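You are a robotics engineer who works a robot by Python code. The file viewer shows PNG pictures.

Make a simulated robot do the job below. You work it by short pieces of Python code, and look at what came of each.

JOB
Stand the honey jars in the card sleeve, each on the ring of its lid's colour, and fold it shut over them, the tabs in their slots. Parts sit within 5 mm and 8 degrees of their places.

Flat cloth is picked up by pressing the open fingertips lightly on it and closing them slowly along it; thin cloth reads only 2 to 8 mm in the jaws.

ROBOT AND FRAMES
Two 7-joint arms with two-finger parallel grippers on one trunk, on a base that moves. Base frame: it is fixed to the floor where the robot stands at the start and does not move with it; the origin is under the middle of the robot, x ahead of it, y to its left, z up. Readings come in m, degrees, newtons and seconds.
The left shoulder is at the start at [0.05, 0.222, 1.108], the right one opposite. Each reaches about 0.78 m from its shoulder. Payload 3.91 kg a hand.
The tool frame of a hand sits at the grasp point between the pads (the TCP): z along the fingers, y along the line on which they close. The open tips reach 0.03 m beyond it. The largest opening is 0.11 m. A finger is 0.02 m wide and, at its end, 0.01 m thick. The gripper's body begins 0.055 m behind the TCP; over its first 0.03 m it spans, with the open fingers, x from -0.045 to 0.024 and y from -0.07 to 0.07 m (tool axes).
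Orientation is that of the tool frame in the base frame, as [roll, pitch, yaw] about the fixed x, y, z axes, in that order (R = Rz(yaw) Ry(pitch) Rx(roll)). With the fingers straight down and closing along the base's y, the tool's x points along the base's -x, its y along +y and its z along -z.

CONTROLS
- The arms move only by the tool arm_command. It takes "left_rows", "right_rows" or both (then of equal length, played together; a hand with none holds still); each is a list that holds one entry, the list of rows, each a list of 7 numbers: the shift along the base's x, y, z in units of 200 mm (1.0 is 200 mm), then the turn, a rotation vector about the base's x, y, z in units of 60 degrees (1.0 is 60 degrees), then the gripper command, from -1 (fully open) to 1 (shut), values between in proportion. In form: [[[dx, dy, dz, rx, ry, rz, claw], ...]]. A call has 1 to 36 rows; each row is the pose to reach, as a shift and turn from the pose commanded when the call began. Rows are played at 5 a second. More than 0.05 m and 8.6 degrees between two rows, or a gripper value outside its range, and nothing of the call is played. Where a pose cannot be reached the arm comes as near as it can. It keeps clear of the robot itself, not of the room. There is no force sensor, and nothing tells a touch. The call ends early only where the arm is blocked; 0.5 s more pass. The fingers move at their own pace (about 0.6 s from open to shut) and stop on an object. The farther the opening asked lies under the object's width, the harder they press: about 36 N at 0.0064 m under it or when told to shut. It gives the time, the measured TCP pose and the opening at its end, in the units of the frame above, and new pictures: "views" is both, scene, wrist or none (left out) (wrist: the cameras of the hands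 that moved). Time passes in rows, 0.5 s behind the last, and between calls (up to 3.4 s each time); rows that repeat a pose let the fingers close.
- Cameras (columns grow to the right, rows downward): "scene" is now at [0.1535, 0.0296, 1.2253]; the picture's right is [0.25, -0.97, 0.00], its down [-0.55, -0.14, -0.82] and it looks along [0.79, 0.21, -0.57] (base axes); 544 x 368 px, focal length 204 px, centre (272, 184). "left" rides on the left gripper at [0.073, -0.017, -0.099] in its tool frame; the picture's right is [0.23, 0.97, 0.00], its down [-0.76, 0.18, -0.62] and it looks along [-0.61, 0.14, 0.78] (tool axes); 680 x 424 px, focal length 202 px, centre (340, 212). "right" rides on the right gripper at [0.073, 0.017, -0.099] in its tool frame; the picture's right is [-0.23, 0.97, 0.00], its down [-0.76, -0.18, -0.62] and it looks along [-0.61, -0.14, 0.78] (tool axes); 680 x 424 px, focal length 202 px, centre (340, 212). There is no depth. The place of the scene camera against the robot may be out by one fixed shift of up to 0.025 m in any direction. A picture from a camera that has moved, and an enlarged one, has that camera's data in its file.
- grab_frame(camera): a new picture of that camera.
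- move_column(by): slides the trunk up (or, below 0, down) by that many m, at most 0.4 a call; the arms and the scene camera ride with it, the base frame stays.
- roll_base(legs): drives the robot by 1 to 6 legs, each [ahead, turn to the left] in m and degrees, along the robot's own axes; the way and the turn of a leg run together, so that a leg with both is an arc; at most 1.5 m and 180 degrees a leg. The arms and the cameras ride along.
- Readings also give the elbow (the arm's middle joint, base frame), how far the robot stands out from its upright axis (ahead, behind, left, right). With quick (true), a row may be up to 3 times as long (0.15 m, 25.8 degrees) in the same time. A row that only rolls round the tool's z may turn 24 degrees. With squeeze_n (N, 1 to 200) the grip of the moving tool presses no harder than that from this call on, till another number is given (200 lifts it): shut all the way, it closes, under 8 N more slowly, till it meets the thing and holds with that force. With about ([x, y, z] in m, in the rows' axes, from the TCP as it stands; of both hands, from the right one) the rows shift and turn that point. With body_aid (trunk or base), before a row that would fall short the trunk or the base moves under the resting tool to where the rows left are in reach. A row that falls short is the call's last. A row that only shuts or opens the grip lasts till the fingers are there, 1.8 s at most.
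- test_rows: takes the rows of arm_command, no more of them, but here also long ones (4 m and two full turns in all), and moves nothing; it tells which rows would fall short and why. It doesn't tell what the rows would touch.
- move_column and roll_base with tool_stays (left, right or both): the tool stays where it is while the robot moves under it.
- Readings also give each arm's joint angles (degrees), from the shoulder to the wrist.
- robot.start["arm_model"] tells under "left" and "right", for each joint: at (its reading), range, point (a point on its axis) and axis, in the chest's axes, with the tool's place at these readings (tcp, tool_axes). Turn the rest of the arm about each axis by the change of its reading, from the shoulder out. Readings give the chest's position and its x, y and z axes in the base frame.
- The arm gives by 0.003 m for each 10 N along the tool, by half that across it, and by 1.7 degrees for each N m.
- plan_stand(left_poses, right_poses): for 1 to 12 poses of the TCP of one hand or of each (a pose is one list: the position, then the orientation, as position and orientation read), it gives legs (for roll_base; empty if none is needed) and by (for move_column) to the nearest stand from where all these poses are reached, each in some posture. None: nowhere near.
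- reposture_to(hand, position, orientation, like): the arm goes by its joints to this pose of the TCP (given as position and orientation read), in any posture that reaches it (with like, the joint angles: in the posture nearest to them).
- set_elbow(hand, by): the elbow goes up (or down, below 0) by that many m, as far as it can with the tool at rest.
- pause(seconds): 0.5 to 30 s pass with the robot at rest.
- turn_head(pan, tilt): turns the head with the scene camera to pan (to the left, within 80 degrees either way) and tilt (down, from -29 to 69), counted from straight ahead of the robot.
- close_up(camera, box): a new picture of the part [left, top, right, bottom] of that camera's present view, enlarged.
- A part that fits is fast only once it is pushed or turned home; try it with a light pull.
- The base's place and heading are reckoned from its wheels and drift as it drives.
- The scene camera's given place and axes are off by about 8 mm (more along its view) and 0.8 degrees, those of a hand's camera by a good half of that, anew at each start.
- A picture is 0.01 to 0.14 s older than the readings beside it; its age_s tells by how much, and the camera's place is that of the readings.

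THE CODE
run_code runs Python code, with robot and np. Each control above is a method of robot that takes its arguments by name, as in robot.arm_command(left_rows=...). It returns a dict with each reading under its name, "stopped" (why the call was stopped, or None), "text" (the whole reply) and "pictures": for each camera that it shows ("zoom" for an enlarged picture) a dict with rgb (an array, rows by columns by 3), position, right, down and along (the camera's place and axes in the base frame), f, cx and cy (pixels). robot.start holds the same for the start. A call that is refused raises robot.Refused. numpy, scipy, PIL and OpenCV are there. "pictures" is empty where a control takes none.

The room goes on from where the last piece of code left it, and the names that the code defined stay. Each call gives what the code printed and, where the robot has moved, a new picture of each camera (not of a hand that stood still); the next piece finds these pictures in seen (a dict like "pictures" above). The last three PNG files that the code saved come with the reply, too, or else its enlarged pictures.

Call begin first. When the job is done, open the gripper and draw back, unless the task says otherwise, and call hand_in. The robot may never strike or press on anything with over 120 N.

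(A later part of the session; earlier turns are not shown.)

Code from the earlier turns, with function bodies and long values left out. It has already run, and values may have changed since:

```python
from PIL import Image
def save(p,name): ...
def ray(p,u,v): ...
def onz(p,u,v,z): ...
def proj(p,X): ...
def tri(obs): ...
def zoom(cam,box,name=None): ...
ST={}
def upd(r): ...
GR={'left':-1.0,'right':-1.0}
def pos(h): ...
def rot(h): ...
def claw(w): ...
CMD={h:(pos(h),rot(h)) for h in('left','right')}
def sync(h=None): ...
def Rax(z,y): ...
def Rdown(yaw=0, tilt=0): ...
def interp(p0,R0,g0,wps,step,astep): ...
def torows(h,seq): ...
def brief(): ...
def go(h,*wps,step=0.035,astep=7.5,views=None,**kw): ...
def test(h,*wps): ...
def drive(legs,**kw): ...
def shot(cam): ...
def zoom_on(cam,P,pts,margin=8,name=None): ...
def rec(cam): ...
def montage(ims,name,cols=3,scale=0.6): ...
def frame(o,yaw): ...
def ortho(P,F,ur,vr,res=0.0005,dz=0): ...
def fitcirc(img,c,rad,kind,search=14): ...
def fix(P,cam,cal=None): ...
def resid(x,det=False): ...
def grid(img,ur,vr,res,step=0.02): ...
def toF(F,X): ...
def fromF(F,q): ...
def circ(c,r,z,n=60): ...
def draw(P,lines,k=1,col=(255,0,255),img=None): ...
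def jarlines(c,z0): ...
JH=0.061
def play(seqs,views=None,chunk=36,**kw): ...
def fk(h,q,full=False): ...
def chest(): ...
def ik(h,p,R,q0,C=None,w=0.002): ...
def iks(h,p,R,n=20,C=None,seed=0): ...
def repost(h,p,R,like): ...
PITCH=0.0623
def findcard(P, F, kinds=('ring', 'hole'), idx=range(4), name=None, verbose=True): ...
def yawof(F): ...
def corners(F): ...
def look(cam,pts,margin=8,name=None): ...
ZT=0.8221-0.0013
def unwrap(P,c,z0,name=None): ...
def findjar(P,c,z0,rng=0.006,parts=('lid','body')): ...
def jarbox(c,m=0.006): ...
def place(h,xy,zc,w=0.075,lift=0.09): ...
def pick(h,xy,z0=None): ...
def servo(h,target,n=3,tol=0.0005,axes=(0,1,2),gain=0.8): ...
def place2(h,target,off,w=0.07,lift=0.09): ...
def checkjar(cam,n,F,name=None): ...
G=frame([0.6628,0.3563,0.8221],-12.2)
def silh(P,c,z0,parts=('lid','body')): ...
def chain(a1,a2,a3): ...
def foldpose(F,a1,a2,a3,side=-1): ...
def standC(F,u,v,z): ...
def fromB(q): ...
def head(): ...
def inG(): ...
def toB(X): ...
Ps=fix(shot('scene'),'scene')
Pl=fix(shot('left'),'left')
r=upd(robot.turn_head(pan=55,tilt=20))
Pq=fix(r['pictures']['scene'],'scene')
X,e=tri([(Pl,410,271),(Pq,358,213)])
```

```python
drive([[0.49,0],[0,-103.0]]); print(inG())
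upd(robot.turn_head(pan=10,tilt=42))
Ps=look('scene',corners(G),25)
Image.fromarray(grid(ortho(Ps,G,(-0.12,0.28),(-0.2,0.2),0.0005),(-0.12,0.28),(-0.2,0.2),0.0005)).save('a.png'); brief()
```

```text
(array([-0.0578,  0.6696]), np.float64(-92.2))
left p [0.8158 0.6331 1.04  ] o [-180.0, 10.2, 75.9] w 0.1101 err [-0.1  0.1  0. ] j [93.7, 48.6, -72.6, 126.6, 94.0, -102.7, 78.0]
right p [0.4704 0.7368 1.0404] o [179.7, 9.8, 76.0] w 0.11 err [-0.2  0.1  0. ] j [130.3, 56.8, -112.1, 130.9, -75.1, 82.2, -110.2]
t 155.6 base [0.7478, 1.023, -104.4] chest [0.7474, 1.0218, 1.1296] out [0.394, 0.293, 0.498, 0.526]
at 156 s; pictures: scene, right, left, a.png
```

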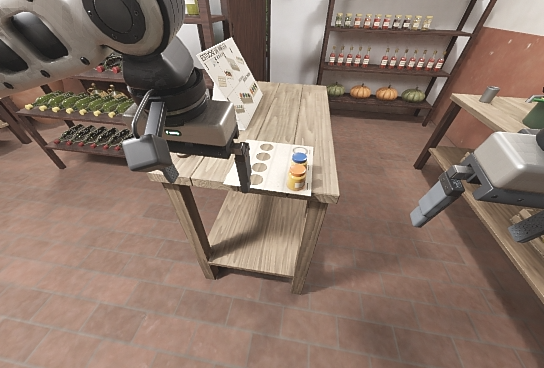

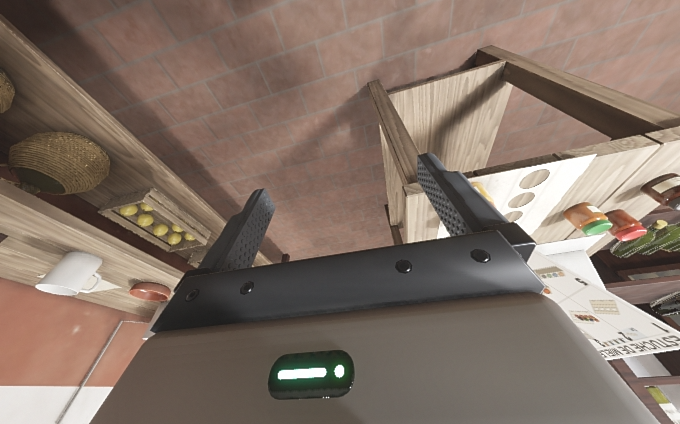

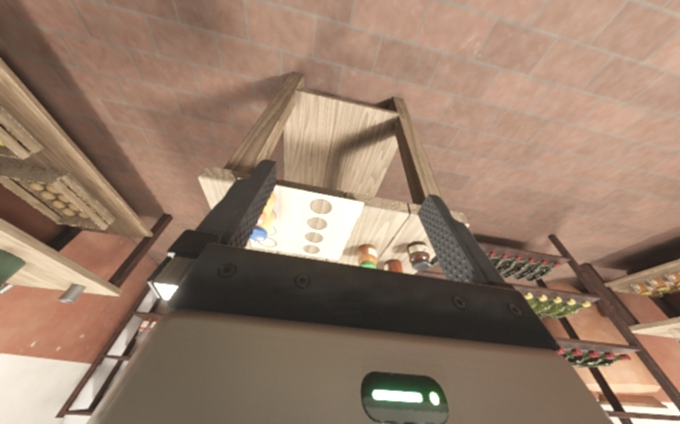

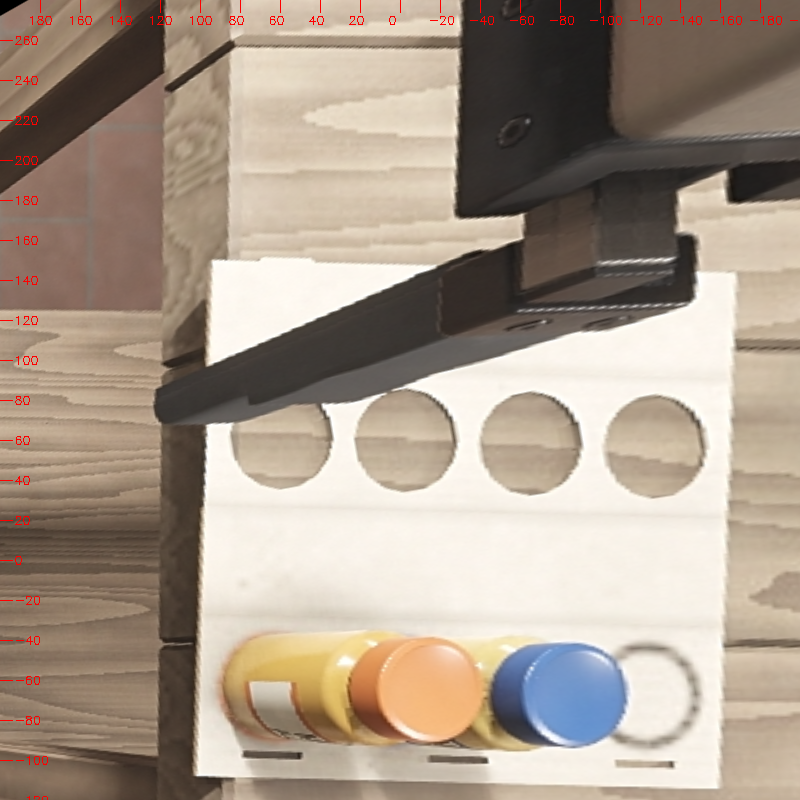

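```python
G=frame(fromF(G,[-0.065,-0.030,0]),yawof(G)-1.5)
G=findcard(Ps,G); print(inG())
go('left',(fromB([0.34,0.25,1.04]),Rdown(head(),0)))
drive([[0.28,0]]); 
upd(robot.turn_head(pan=25,tilt=50))
Ps=look('scene',corners(G),25)
G=findcard(Ps,G,name='a.png'); print(inG()); brief()
```

```text
card [0.5923 0.34   0.8221] -13.63 n 3 scale 0.9994 res 0.12
(array([-0.0099,  0.7004]), np.float64(-90.76648279725988))
card [0.5951 0.3467 0.8221] -13.73 n 5 scale 0.9936 res 0.97
(array([-0.0134,  0.4188]), np.float64(-90.36763655129204))
left p [0.8385 0.3628 1.0397] o [-179.9, 0.0, 75.9] w 0.1101 err [ 0.  -0.4  0.1] j [91.1, 64.6, -69.4, 124.6, 103.1, -107.2, 62.1]
right p [0.4028 0.4681 1.0403] o [179.7, 9.8, 76.1] w 0.11 err [-0.1 -0.4  0.1] j [130.3, 56.8, -112.1, 130.9, -75.1, 82.2, -110.2]
t 160.1 base [0.6815, 0.7567, -104.1] chest [0.6776, 0.7525, 1.13] out [0.386, 0.293, 0.549, 0.526]
at 160 s; pictures: scene, right, left, a.png
```

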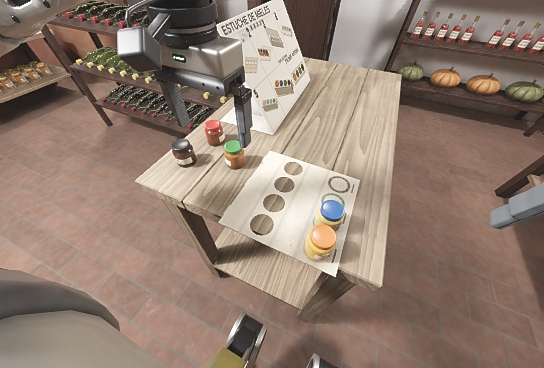

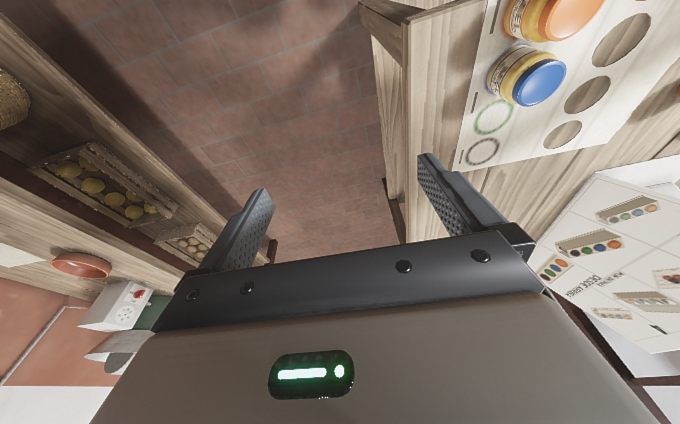

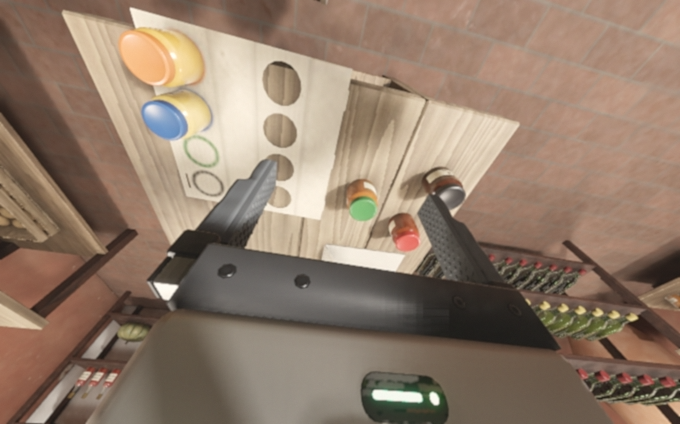

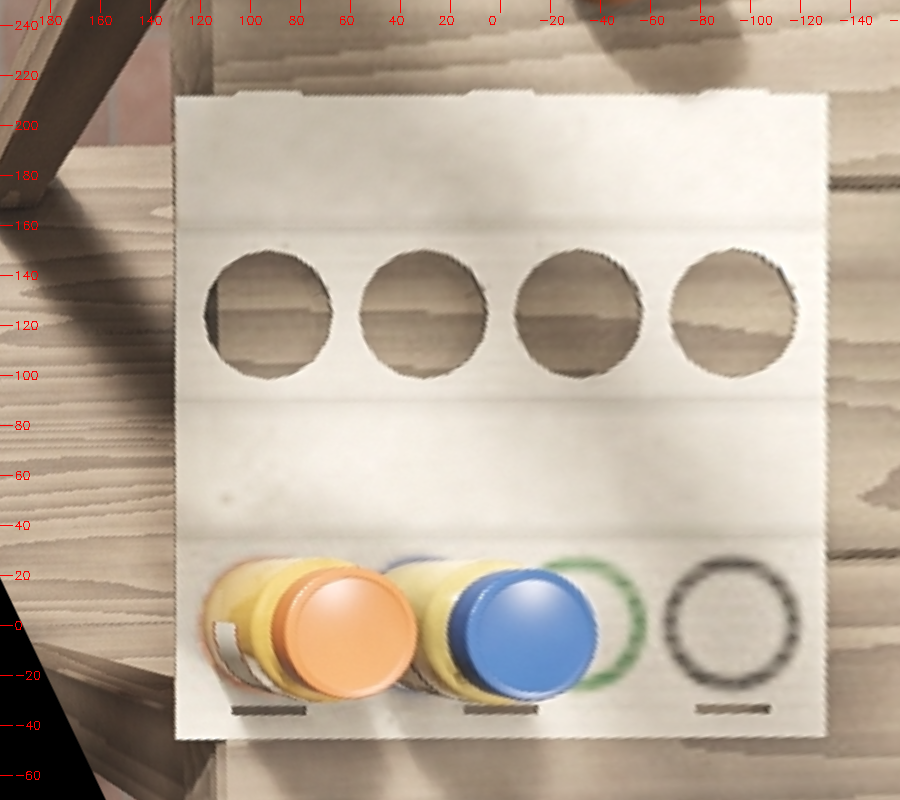

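```python
go('left',(fromF(G,[0.2,0.03,0.17]),Rdown(yawof(G)-90,0)))
upd(robot.pause(seconds=0.5))
Gs=G
G=findcard(look('left',corners(G),20),G); print(toF(Gs,G[0]))
Ps=fix(shot('scene'),'scene')
JG=onz(Ps,232,147,ZT+JH);JK=onz(Ps,181,145,ZT+JH);JRd=onz(Ps,212,124,ZT+JH)
out=[];U=[]
JJ={}
for n,c in(('green',JG),('black',JK),('red',JRd)):
    c=np.r_[c[:2],ZT]
    P=look('left',jarbox(c),12); j,im=findjar(P,c,ZT,rng=0.01); JJ[n]=j; out.append(im); 
    P2=look('scene',jarbox(c),8); j2,im=findjar(P2,c,ZT,rng=0.01); out.append(im); print(n,j,j2,toF(G,j))
    if n!='red': U+=[unwrap(P,j,ZT),unwrap(P2,j2,ZT)]
montage(out,'a.png',2,0.7); montage(U,'b.png',1,1)
```

```text
card [0.6061 0.3479 0.8221] -13.58 n 6 scale 0.9996 res 0.38
[0.0104 0.0038 0.    ]
green [0.8626 0.2403 0.8208] [0.8505 0.2397 0.8208] [ 0.2746 -0.0444 -0.0013]
black [0.9894 0.2632 0.8208] [0.9821 0.2613 0.8208] [ 0.3925  0.0077 -0.0013]
red [0.9489 0.1645 0.8208] [0.9373 0.1621 0.8208] [ 0.3763 -0.0978 -0.0013]
at 162 s; pictures: scene, left, a.png, b.png
```

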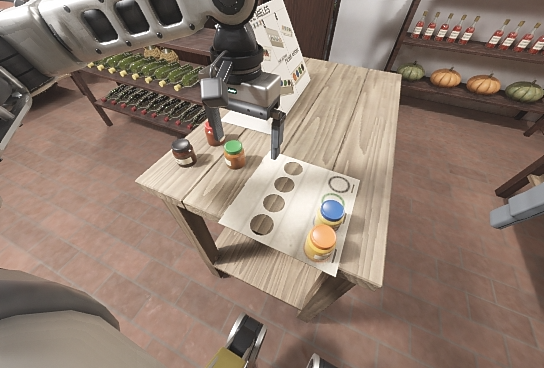

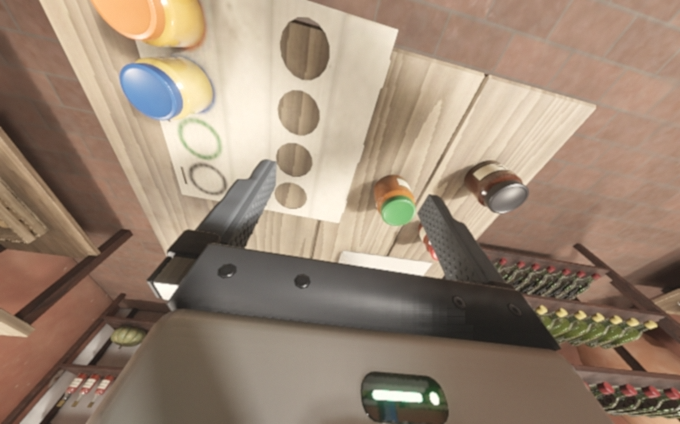

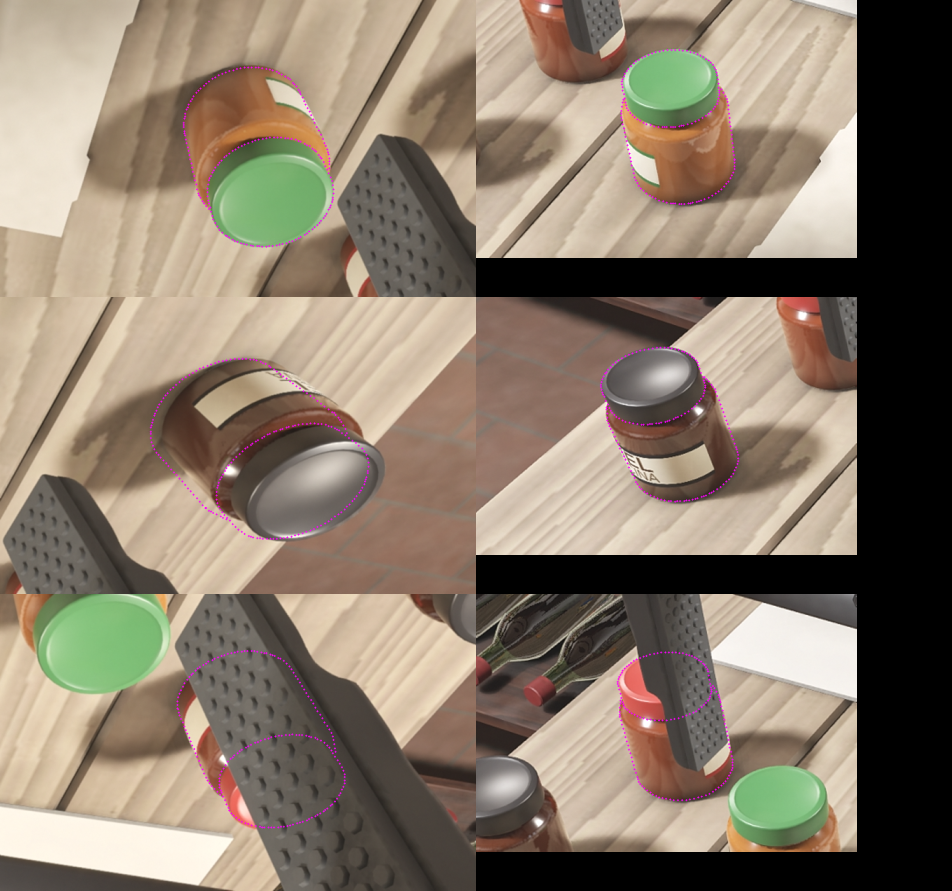

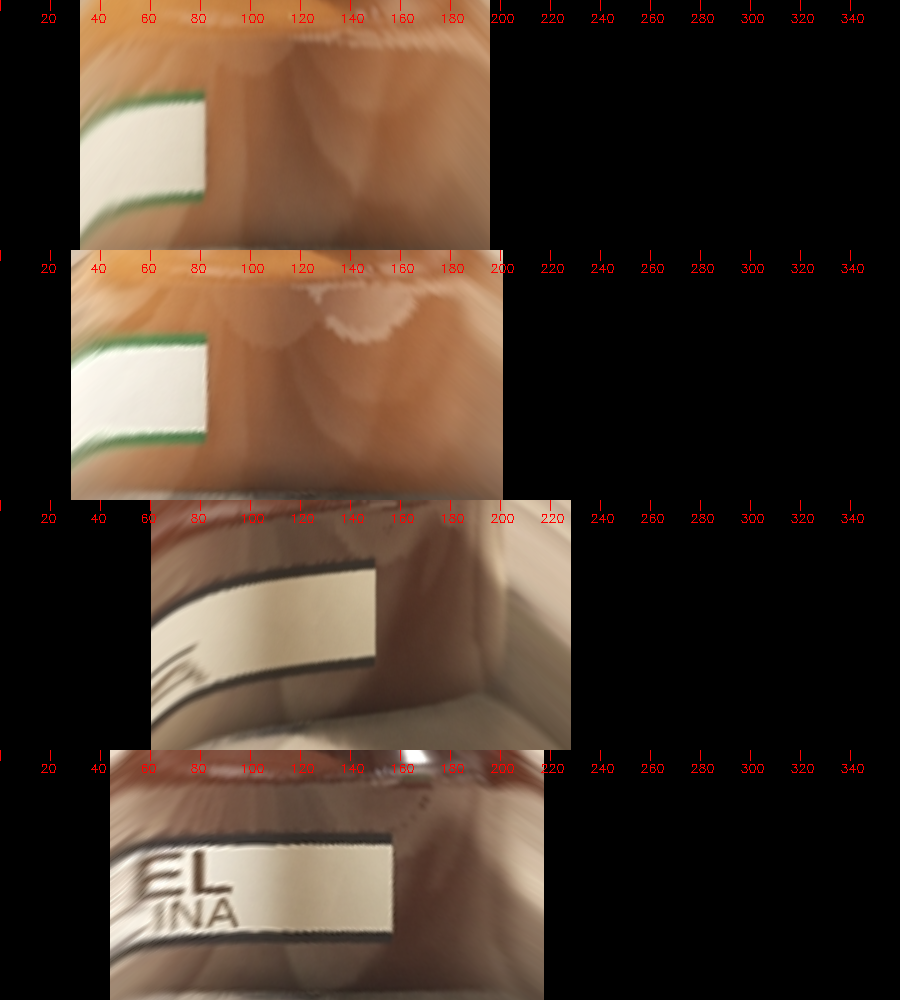

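```python
YG=yawof(G)
RING={n:fromF(G,[0,(1.5-i)*PITCH,0]) for i,n in enumerate(['orange','blue','green','black'])}
ql=ST['left_joint angles']
for p,yaw in[(JJ['green'],YG-90),(RING['green'],YG-180),(RING['green'],YG-270.6),([0.9935,0.263],YG-195),(RING['black'],YG-90)]:
    for z in(0.863,0.96):
        o=ik('left',[p[0],p[1],z],Rdown(yaw,0),ql); print(yaw,z,np.round(o[0]),np.round(o[1:],1))
go('left',([JJ['green'][0],JJ['green'][1],0.935],Rdown(YG-90,0),claw(0.078)))
upd(robot.pause(seconds=0.5))
P=look('left',jarbox(JJ['green']),25); j,im0=findjar(P,JJ['green'],ZT); print(j)
offG,im=pick('left',j); montage([im0,im],'a.png',2,1)
go('left',(CMD['left'][0]+[0,0,0.05],None),step=0.015)
go('left',(CMD['left'][0]+[0,0,0.05],None),views='both'); brief()
```

```text
-103.5811833561382 0.863 [ 79.  59. -89.  97.  83. -82.  39.] [ 0.   0.  33.2]
-103.5811833561382 0.96 [ 98.  60. -96.  99.  94. -90.  39.] [ 0.   0.  25.3]
-193.58118335613818 0.863 [ 85.  18. -98.  90.  85. -81. -17.] [ 0.   0.  34.4]
-193.58118335613818 0.96 [100.  18. -99.  92.  99. -84. -17.] [ 0.   0.  30.7]
-284.1811833561382 0.863 [ 111.   13. -147.   86.  164.  -35.  172.] [34.7 35.9  0. ]
-284.1811833561382 0.96 [ 126.   11. -147.   88.  164.  -48.  172.] [41.  38.1  0. ]
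-208.58118335613818 0.863 [ 66.  78. -76.  99.  83. -81. -83.] [ 0.   0.  34.1]
-208.58118335613818 0.96 [ 89.  80. -85. 101.  91. -94. -83.] [ 0.   0.  21.2]
-103.5811833561382 0.863 [ 83.  12. -95.  72.  86. -82.  60.] [ 0.   0.  32.9]
-103.5811833561382 0.96 [ 97.  13. -97.  74.  98. -87.  61.] [ 0.   0.  28.3]
[0.86   0.2405 0.8208]
width 0.0509 jar in tool [ 0.5641 -1.137  41.8981]
left p [0.861  0.2398 0.9611] o [179.9, 0.0, 76.3] w 0.0509 err [ 1.  -0.7 -1.7] j [82.1, 58.5, -75.0, 98.7, 87.2, -98.8, 39.8]
right p [0.4034 0.4688 1.0403] o [179.7, 9.8, 76.1] w 0.11 err [0.5 0.3 0.1] j [130.4, 56.8, -112.0, 130.8, -74.9, 82.4, -110.3]
t 169.6 base [0.6815, 0.7567, -104.1] chest [0.6777, 0.7536, 1.1276] out [0.502, 0.293, 0.533, 0.526]
at 170 s; pictures: scene, left, a.png
```

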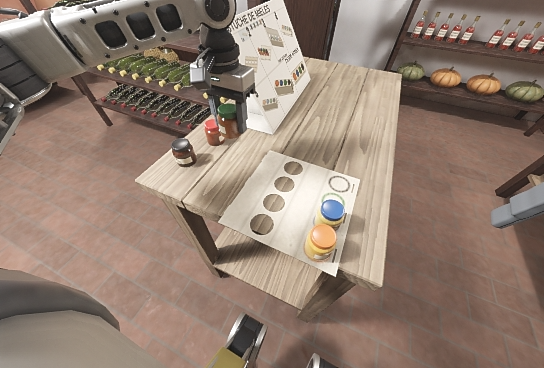

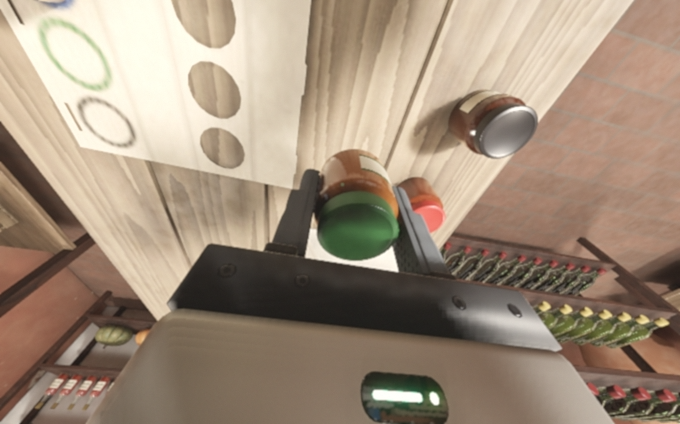

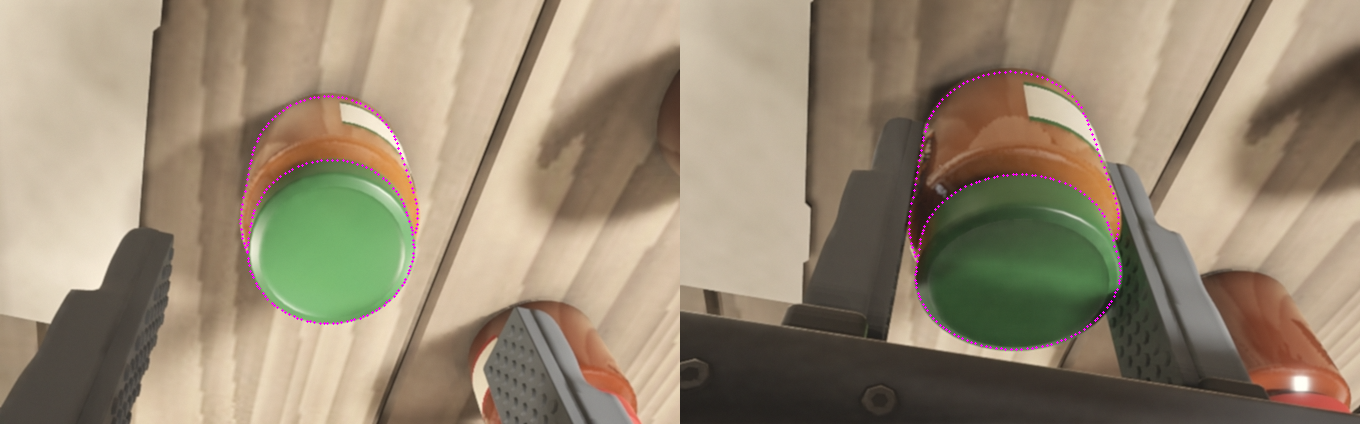

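```python
go('left',(fromF(G,[0.13,-0.04,0.14]),Rdown(YG-180,0)),(fromF(G,[0,-0.05,0.13]),Rdown(YG-270.6,0)),step=0.025)
upd(robot.pause(seconds=0.5))
G2=findcard(look('left',corners(G),20),G,name='a.png'); print(toF(G,G2[0])); brief()
```

```text
card [0.6077 0.3501 0.8221] -13.5 n 5 scale 1.0002 res 0.29
[0.0011 0.0025 0.    ]
left p [0.5946 0.2992 0.951 ] o [-180.0, 0.0, -104.0] w 0.0509 err [ 0.2 -0.1 -1.1] j [85.2, 16.8, -81.8, 86.3, 84.9, -96.5, -110.9]
right p [0.4034 0.4688 1.0403] o [179.7, 9.8, 76.1] w 0.11 err [0.5 0.3 0.1] j [129.9, 56.8, -112.4, 131.1, -75.6, 81.9, -110.0]
t 175.9 base [0.6815, 0.7567, -104.1] chest [0.6796, 0.7528, 1.1328] out [0.562, 0.293, 0.351, 0.527]
at 176 s; pictures: scene, left, a.png
```

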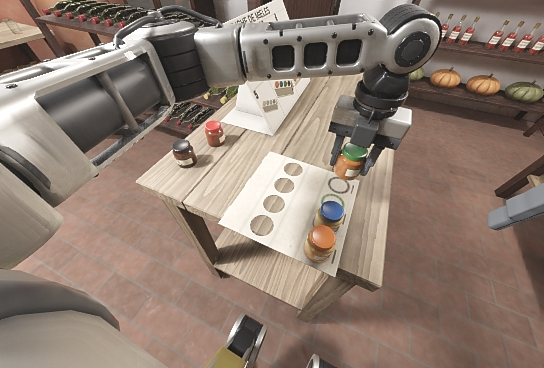

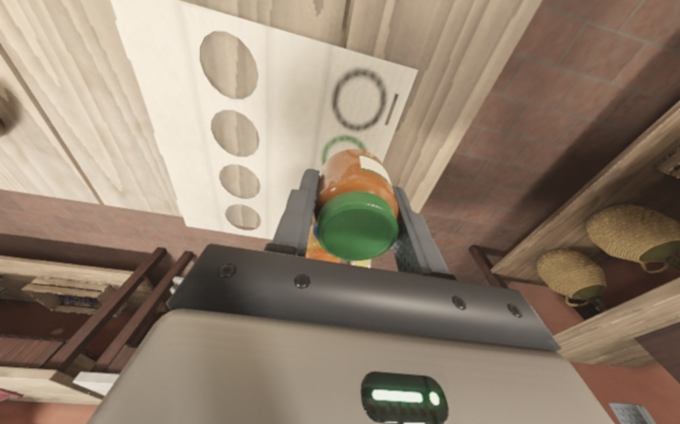

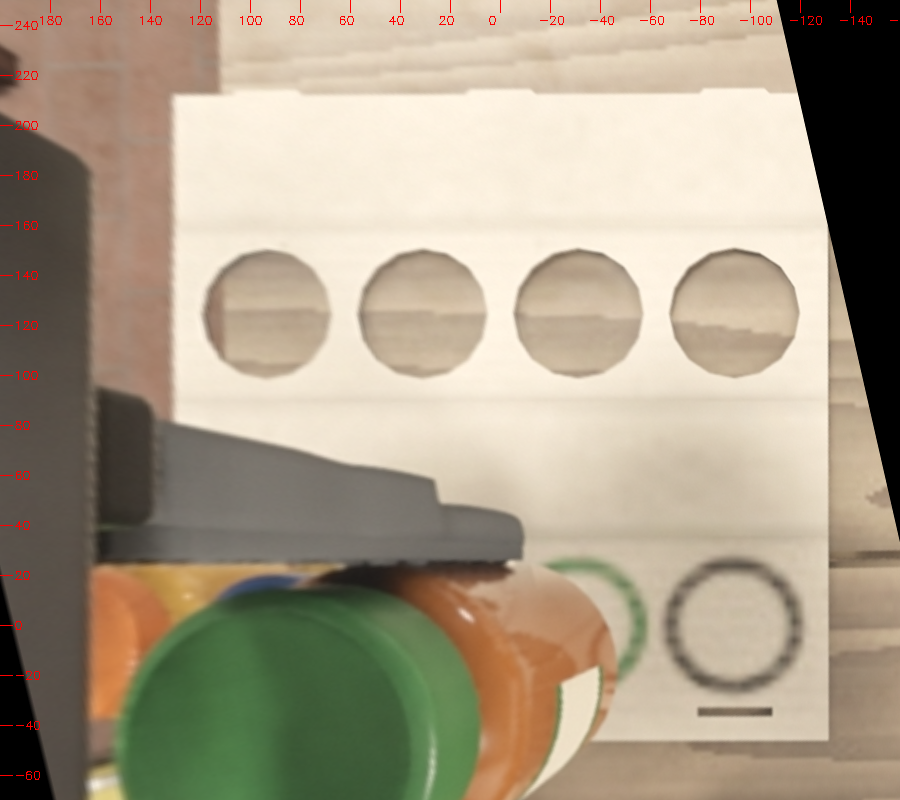

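```python
tgt=fromF(G2,[0,-0.5*PITCH,0])
go('left',([tgt[0],tgt[1],0.935],None),step=0.015)
place2('left',tgt,offG)
upd(robot.pause(seconds=0.5))
Gs=findcard(look('scene',corners(G),10),Gs)
ims=[checkjar('left','green',G2),checkjar('scene','green',Gs)]
montage(ims,'a.png',2,1)
```

```text
down, error mm [1.1 0.5 1.4]
card [0.5948 0.3462 0.8221] -13.53 n 4 scale 0.9954 res 0.46
card [0.6077 0.3492 0.8221] -13.57 n 3 scale 0.9946 res 0.43
left green off ring (u,v) mm [-1.4  0.2]
card [0.5948 0.3462 0.8221] -13.54 n 4 scale 0.9958 res 0.41
scene green off ring (u,v) mm [-1.3  0.1]
at 184 s; pictures: scene, left, a.png
```

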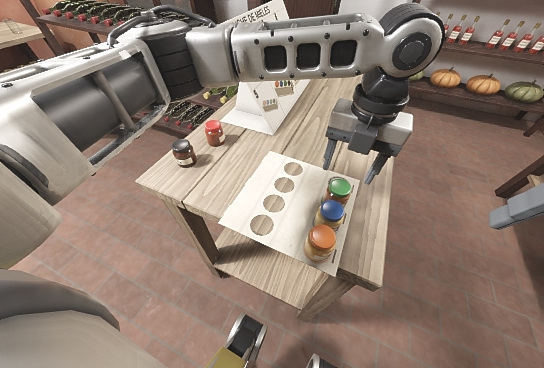

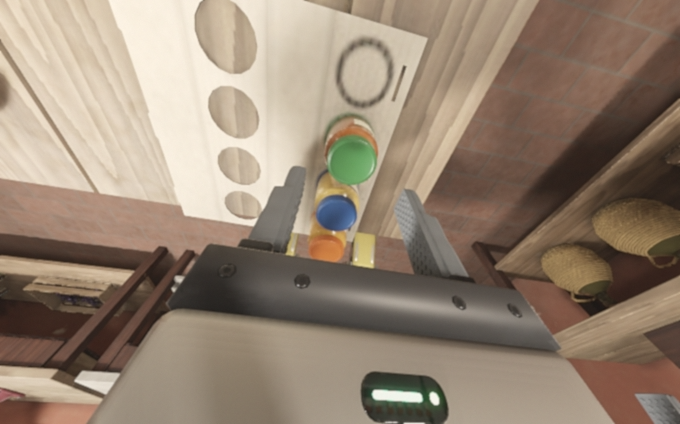

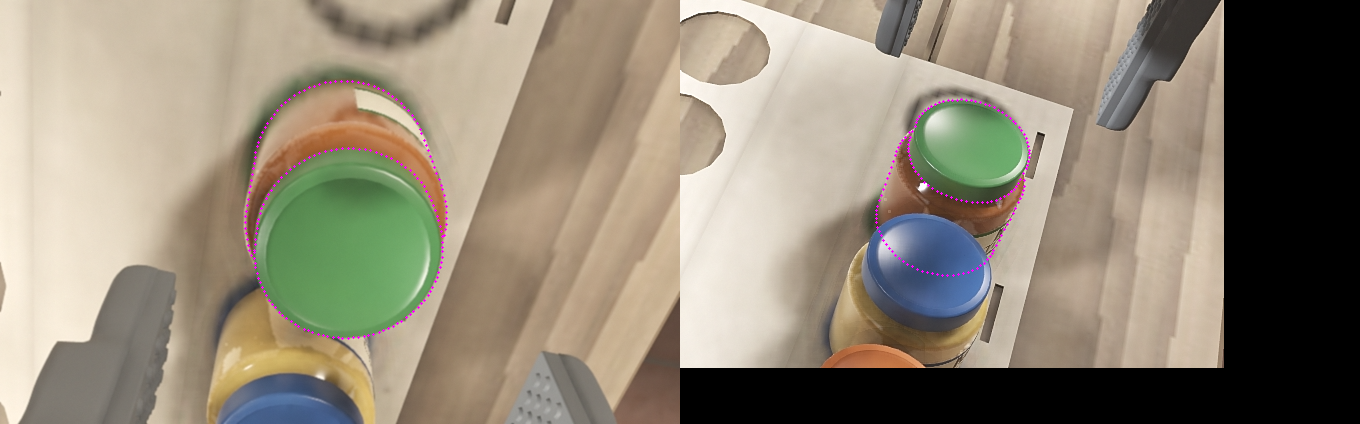

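```python
JK=np.array([0.9935,0.263,ZT])
go('left',(fromF(G,[0.1,0.0,0.15]),Rdown(YG-230,0),claw(0.074)),([JK[0],JK[1],0.97],Rdown(YG-194.9,0)),([JK[0],JK[1],0.935],None))
upd(robot.pause(seconds=0.5))
P=look('left',jarbox(JK),25); j,im0=findjar(P,JK,ZT); print(j); Image.fromarray(im0).save('a.png'); brief()
```

```text
[0.9929 0.2641 0.8208]
left p [0.9932 0.2631 0.934 ] o [-179.8, -0.1, -28.7] w 0.0736 err [-0.3  0.1 -1. ] j [75.8, 79.1, -75.0, 100.9, 87.5, -91.6, -83.2]
right p [0.4034 0.469  1.0404] o [179.7, 9.8, 76.1] w 0.11 err [0.5 0.5 0.2] j [130.1, 56.8, -112.3, 131.0, -75.4, 82.0, -110.1]
t 188.0 base [0.6815, 0.7567, -104.1] chest [0.679, 0.7543, 1.1323] out [0.459, 0.293, 0.57, 0.526]
at 188 s; pictures: scene, left, a.png
```

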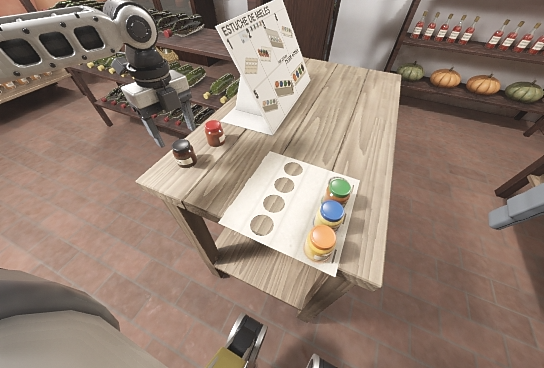

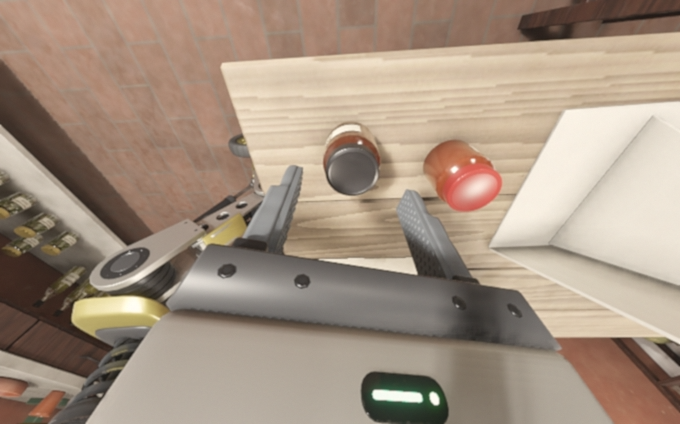

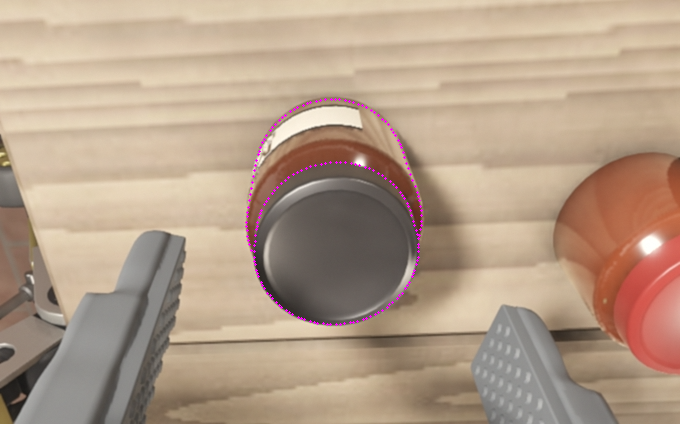

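```python
offK,im=pick('left',j); Image.fromarray(im).save('b.png')
go('left',(CMD['left'][0]+[0,0,0.05],None),step=0.015)
go('left',(CMD['left'][0]+[0,0,0.05],None),(fromF(G,[0.2,-0.03,0.14]),Rdown(YG-130,0)),(fromF(G,[0.03,-0.093,0.135]),Rdown(YG-90,0)),step=0.025)
upd(robot.pause(seconds=0.5))
G3=findcard(look('left',corners(G),20),G,name='a.png'); print(toF(G,G3[0])); brief()
```

```text
width 0.051 jar in tool [ 0.3298 -2.3869 42.1006]
card [0.6073 0.3508 0.8221] -13.77 n 3 scale 1.0009 res 0.19
[0.0005 0.0031 0.    ]
left p [0.6133 0.251  0.9565] o [179.9, 0.1, 76.3] w 0.051 err [-0.1  0.5 -0.6] j [86.4, 17.6, -80.5, 77.5, 84.6, -97.5, 59.6]
right p [0.4034 0.4688 1.0403] o [179.7, 9.8, 76.1] w 0.11 err [0.5 0.3 0.1] j [130.5, 56.8, -111.5, 130.6, -74.5, 82.8, -110.4]
t 198.5 base [0.6815, 0.7567, -104.1] chest [0.6791, 0.7545, 1.1256] out [0.549, 0.293, 0.36, 0.526]
at 198 s; pictures: scene, left, b.png, a.png
```

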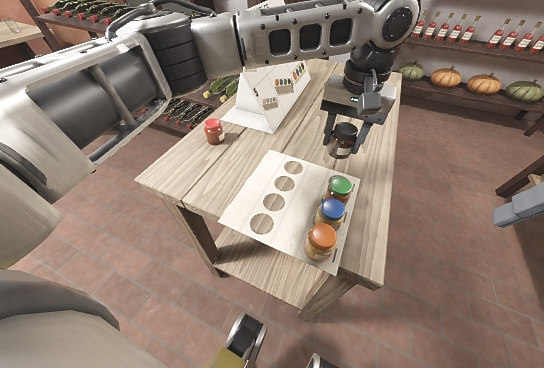

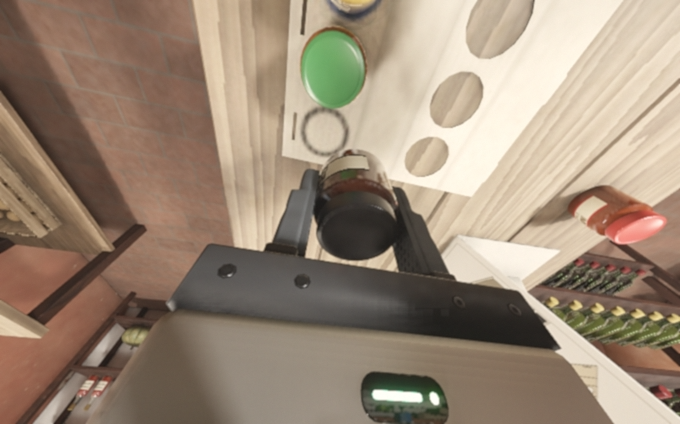

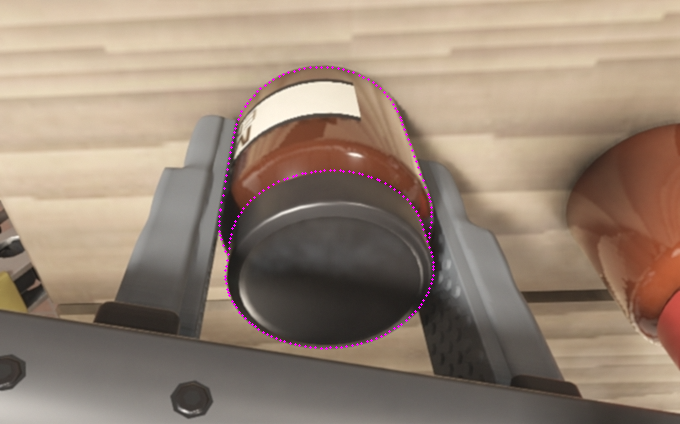

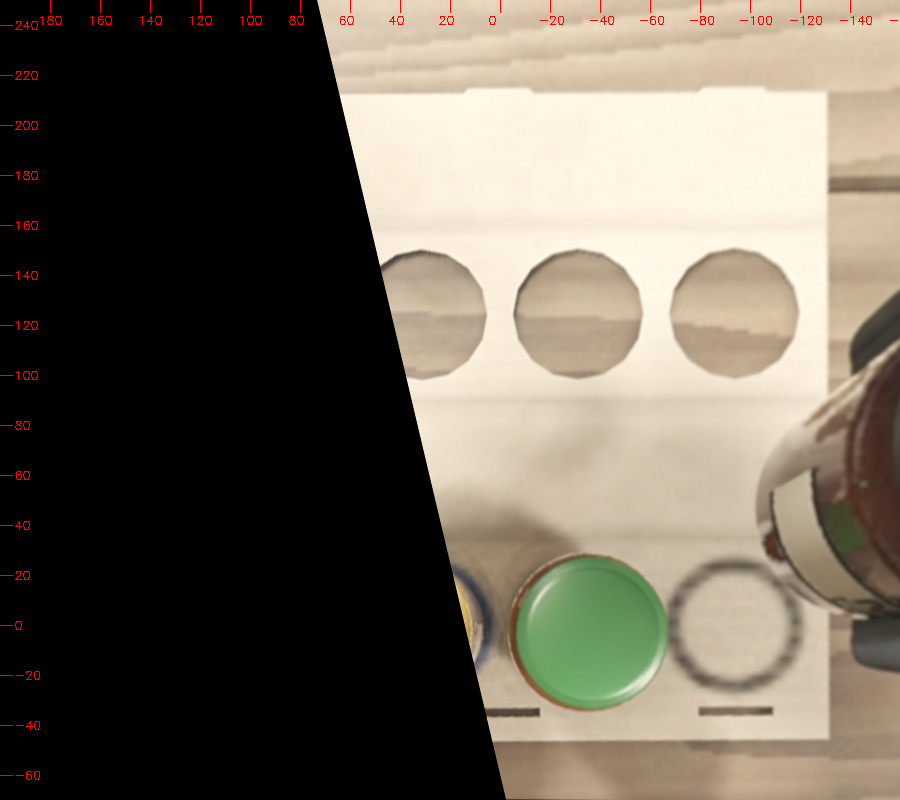

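```python
tgt=fromF(G3,[0,-1.5*PITCH,0])
go('left',([tgt[0],tgt[1],0.94],None),step=0.015)
place2('left',tgt,np.array([0.0003,-0.0006,0.0421]))
NAMES=['orange','blue','green','black']
def survey(cam,F,name=None):
    P=look(cam,np.vstack([corners(F),corners(F)+[0,0,0.06]]),10); F2=findcard(P,F); ims=[];out={}
    for i,n in enumerate(NAMES):
        c=fromF(F2,[0,(1.5-i)*PITCH,0]); Pz=look(cam,jarbox(c),12); j,im=findjar(Pz,c,c[2],rng=0.004,parts=('lid',)); ims.append(im)
        out[n]=np.round((toF(F2,j)-toF(F2,c))[:2]*1000,1)
    print(cam,out)
    if name: montage(ims,name,2,0.6)
    return F2
go('left',(fromF(G,[0.05,0.0,0.19]),Rdown(YG-90,-20),-1))
upd(robot.pause(seconds=0.5))
G4=survey('left',G3,'a.png'); Gs=survey('scene',Gs,'b.png')
```

```text
down, error mm [0.7 1.2 0.1]
card [0.6076 0.3493 0.8221] -13.62 n 4 scale 1.0026 res 0.26
left {'orange': array([-0.4,  1.2]), 'blue': array([-1.4,  1.5]), 'green': array([-2. , -0.3]), 'black': array([-0.2,  1.6])}
card [0.5948 0.3462 0.8221] -13.53 n 4 scale 0.9958 res 0.42
scene {'orange': array([0.7, 0.7]), 'blue': array([-0.4,  1.7]), 'green': array([-1.1,  0.3]), 'black': array([0.5, 2.6])}
at 207 s; pictures: scene, left, a.png, b.png
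```

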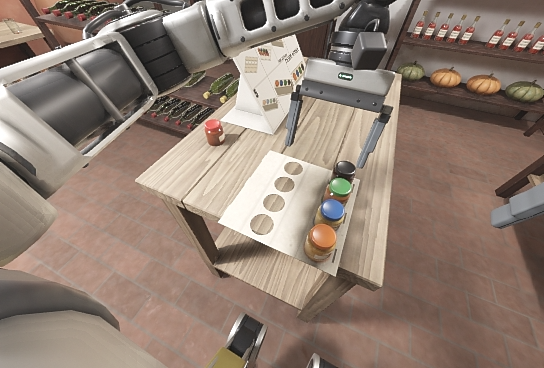

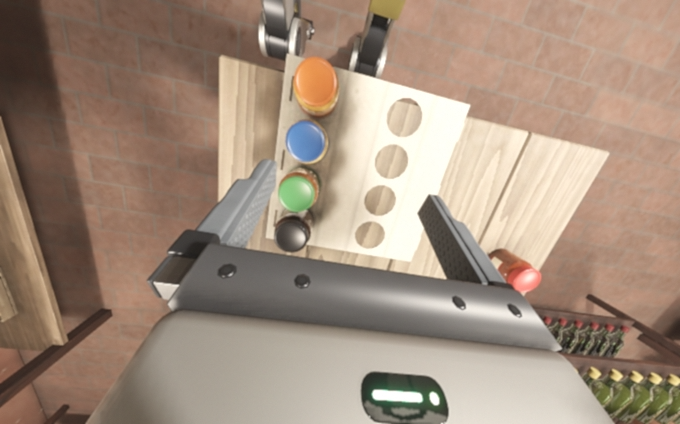

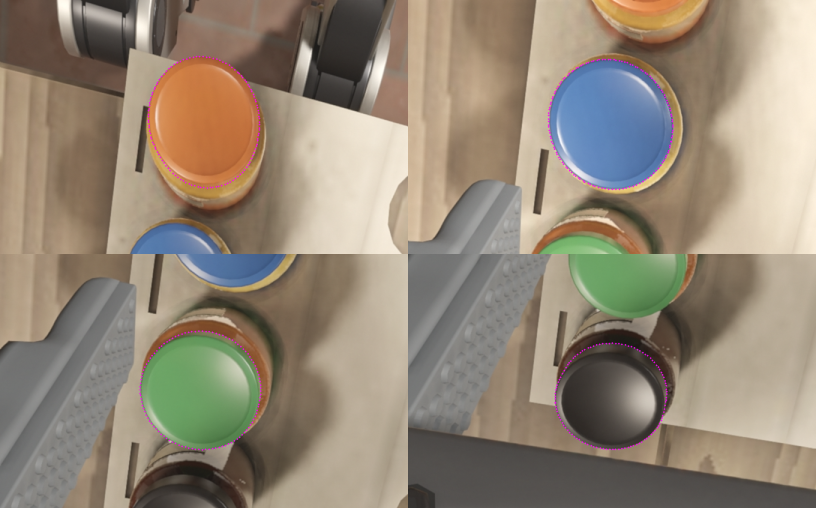

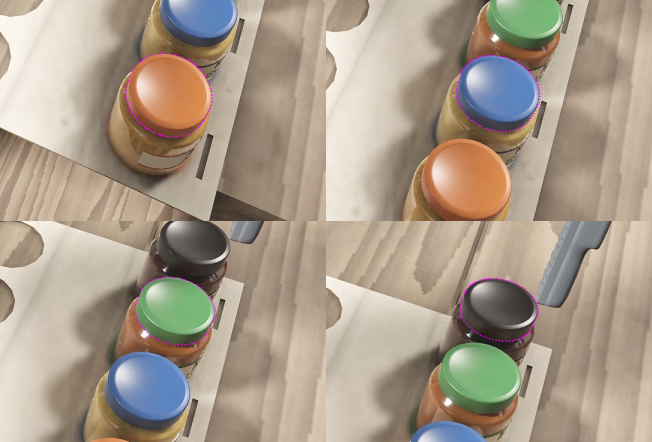

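```python
def trim(n,off_uv,F):
    i=NAMES.index(n); ring=fromF(F,[0,(1.5-i)*PITCH,0]); c=fromF(F,[off_uv[0]/1000,(1.5-i)*PITCH+off_uv[1]/1000,0])
    go('left',(c+[0,0,0.115],Rdown(yawof(F)-90,0),claw(0.07)),step=0.025)
    go('left',(c+[0,0,0.042],None),(None,None),step=0.015)
    servo('left',c+[0,0,0.042],axes=(0,1))
    go('left',(None,None,1.0),squeeze_n=20); go('left',(None,None),(None,None))
    p0=pos('left'); d=toF(F,p0)-toF(F,c)
    t=fromF(F,[0,(1.5-i)*PITCH+d[1],d[2]])
    z0=CMD['left'][0][2]
    go('left',(CMD['left'][0]+[0,0,0.003],None),(None,None))
    servo('left',t,axes=(0,1),n=5,tol=0.0004)
    cc=CMD['left'][0].copy();cc[2]=z0
    go('left',(cc,None),(None,None),step=0.001)
    servo('left',t,axes=(0,1),n=3,tol=0.0006)
    print(n,'grip off',np.round(d*1000,1),'down err',np.round((toF(F,pos('left'))-toF(F,t))*1000,1))
    go('left',(None,None,claw(0.07))); go('left',(None,None))
    go('left',(CMD['left'][0]+[0,0,0.075],None),step=0.02)
G=frame([0.6075,0.3495,0.8221],-13.6);YG=-13.6
trim('black',(0,1.9),G);trim('green',(-1.5,0),G);trim('blue',(-1,1.5),G)
go('left',(fromF(G,[0.05,0.0,0.19]),Rdown(YG-90,-20),-1))
upd(robot.pause(seconds=0.5))
G4=survey('left',G,'a.png'); Gs=survey('scene',Gs)
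```

```text
black grip off [-0.8 -0.1 40.3] down err [0.2 1.  1.1]
green grip off [ 0.1  0.  42.2] down err [-1.3  2.2 -1.2]
blue grip off [-0.4  0.3 41.7] down err [-0.5  0.1  0. ]
card [0.6074 0.3489 0.8221] -13.57 n 4 scale 1.0031 res 0.3
left {'orange': array([-0.4,  1.3]), 'blue': array([-2.1,  0.7]), 'green': array([-2.2,  1.1]), 'black': array([-1.4,  0.9])}
card [0.5948 0.3461 0.8221] -13.52 n 4 scale 0.9959 res 0.38
scene {'orange': array([0.6, 0.6]), 'blue': array([-0.9,  0.6]), 'green': array([-1.3,  1.5]), 'black': array([-0.6,  1.8])}
at 245 s; pictures: scene, a.png
```

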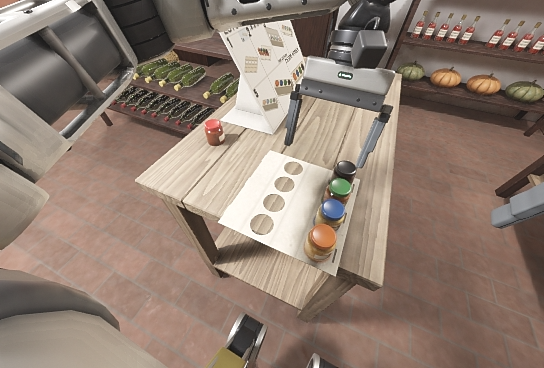

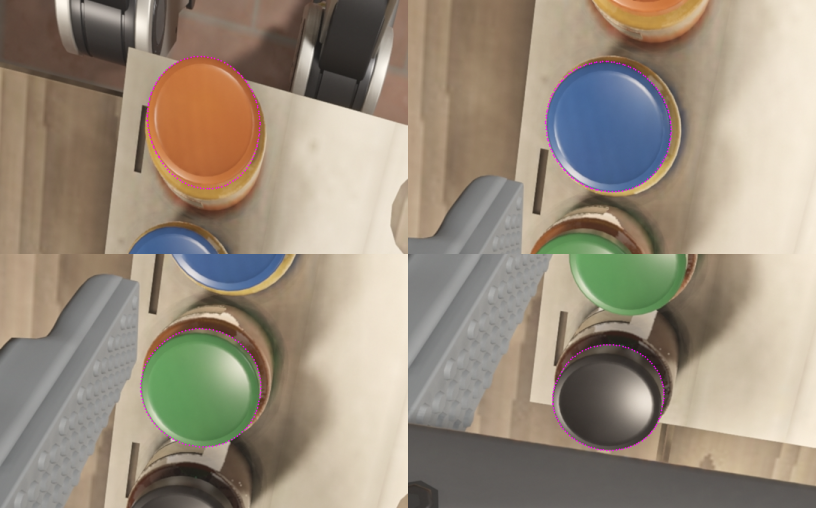

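```python
go('left',(fromF(G,[0.15,0.05,0.12]),Rdown(YG-90,-15)))
upd(robot.pause(seconds=0.5))
P=look('left',fromF(G,[[-0.05,0.15,0],[0.25,0.15,0],[-0.05,0.0,0],[0.25,0.0,0]]),5)
print(toF(G,P['position']))
Gq=findcard(P,G,kinds=('hole',))
Image.fromarray(grid(ortho(P,Gq,(0.08,0.26),(0.05,0.16),0.0002),(0.08,0.26),(0.05,0.16),0.0002,0.01)).save('a.png')
go('left',(fromB([0.36,0.22,1.04]),Rdown(head(),10)))
drive([[-0.32,0]]); print(inG())
r=upd(robot.move_column(by=-0.07)); sync(); brief()
upd(robot.turn_head(pan=5,tilt=35))
```

```text
[0.1216 0.0994 0.2374]
card [0.6058 0.3489 0.8221] -13.58 n 2 scale 1.0043 res 0.13
(array([-0.0258,  0.7234]), np.float64(-90.5))
left p [0.8821 0.6579 0.9724] o [179.9, 9.9, 75.6] w 0.11 err [0. 0. 0.] j [103.3, 62.1, -82.7, 128.3, 97.7, -97.2, 66.7]
right p [0.478  0.7735 0.9708] o [179.6, 10.0, 76.0] w 0.11 err [0. 0. 0.] j [130.5, 56.7, -112.4, 130.9, -75.1, 82.0, -110.3]
t 252.9 base [0.7525, 1.0587, -104.1] chest [0.7537, 1.0574, 1.0604] out [0.391, 0.293, 0.537, 0.526]
at 254 s; pictures: scene, right, left, a.png
```

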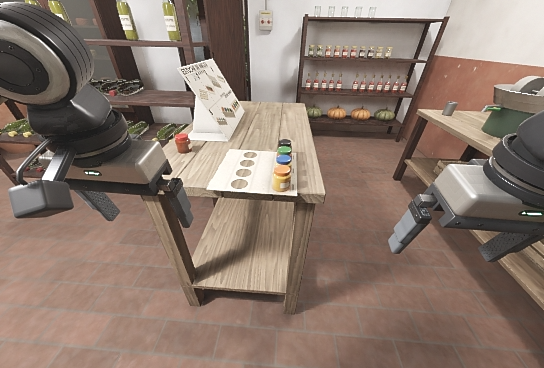

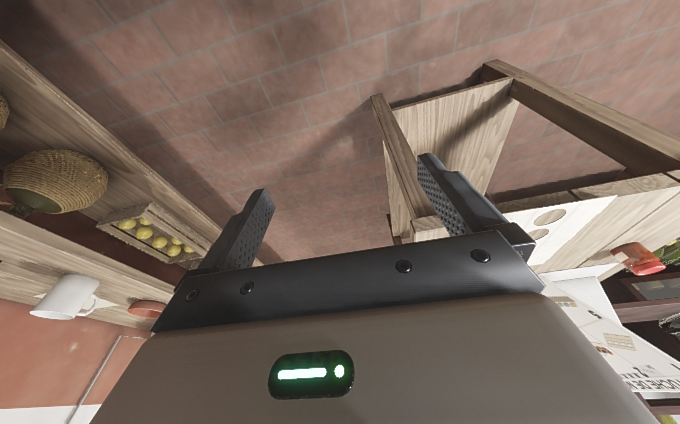

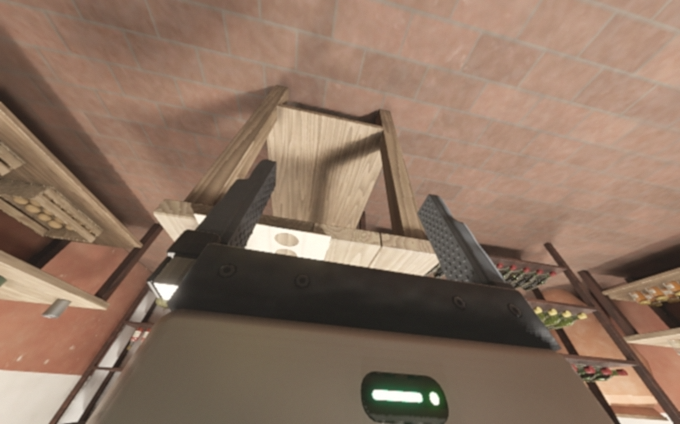

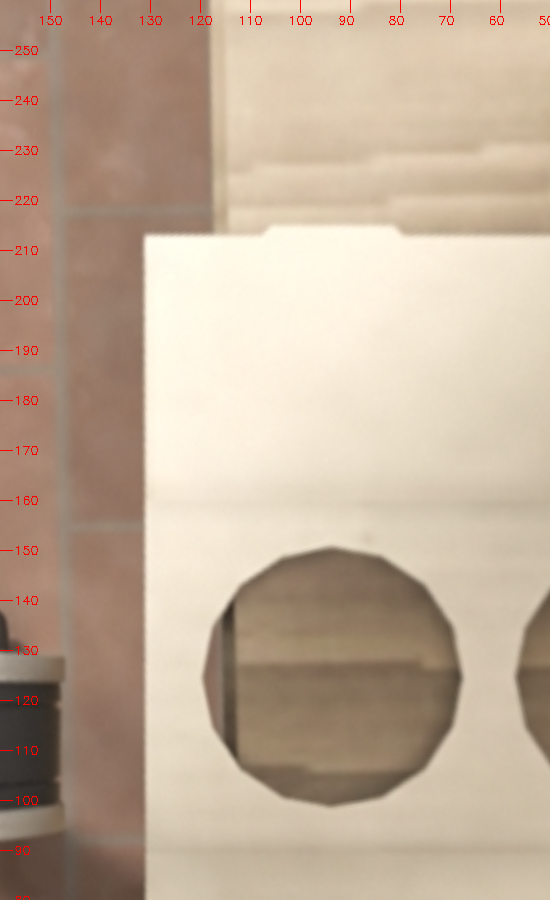

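```python
go('left',(fromF(G,[0.13,0.16,0.15]),Rdown(YG-90,10)))
upd(robot.pause(seconds=0.5))
P=look('left',corners(G),25)
Image.fromarray(grid(ortho(P,G,(-0.07,0.25),(-0.16,0.2),0.0005),(-0.07,0.25),(-0.16,0.2),0.0005)).save('a.png'); brief()
```

```text
left p [0.7701 0.4731 0.97  ] o [179.9, 10.3, 76.2] w 0.11 err [-1.4 -1.3 -2.1] j [98.7, 28.6, -85.6, 73.6, 87.7, -93.4, 45.2]
right p [0.4773 0.7727 0.969 ] o [179.8, 9.9, 75.9] w 0.11 err [-0.7 -0.8 -1.8] j [130.3, 56.8, -112.5, 131.0, -75.3, 81.9, -110.2]
t 257.1 base [0.7525, 1.0587, -104.1] chest [0.7526, 1.058, 1.0599] out [0.597, 0.293, 0.412, 0.526]
at 257 s; pictures: scene, left, a.png
```

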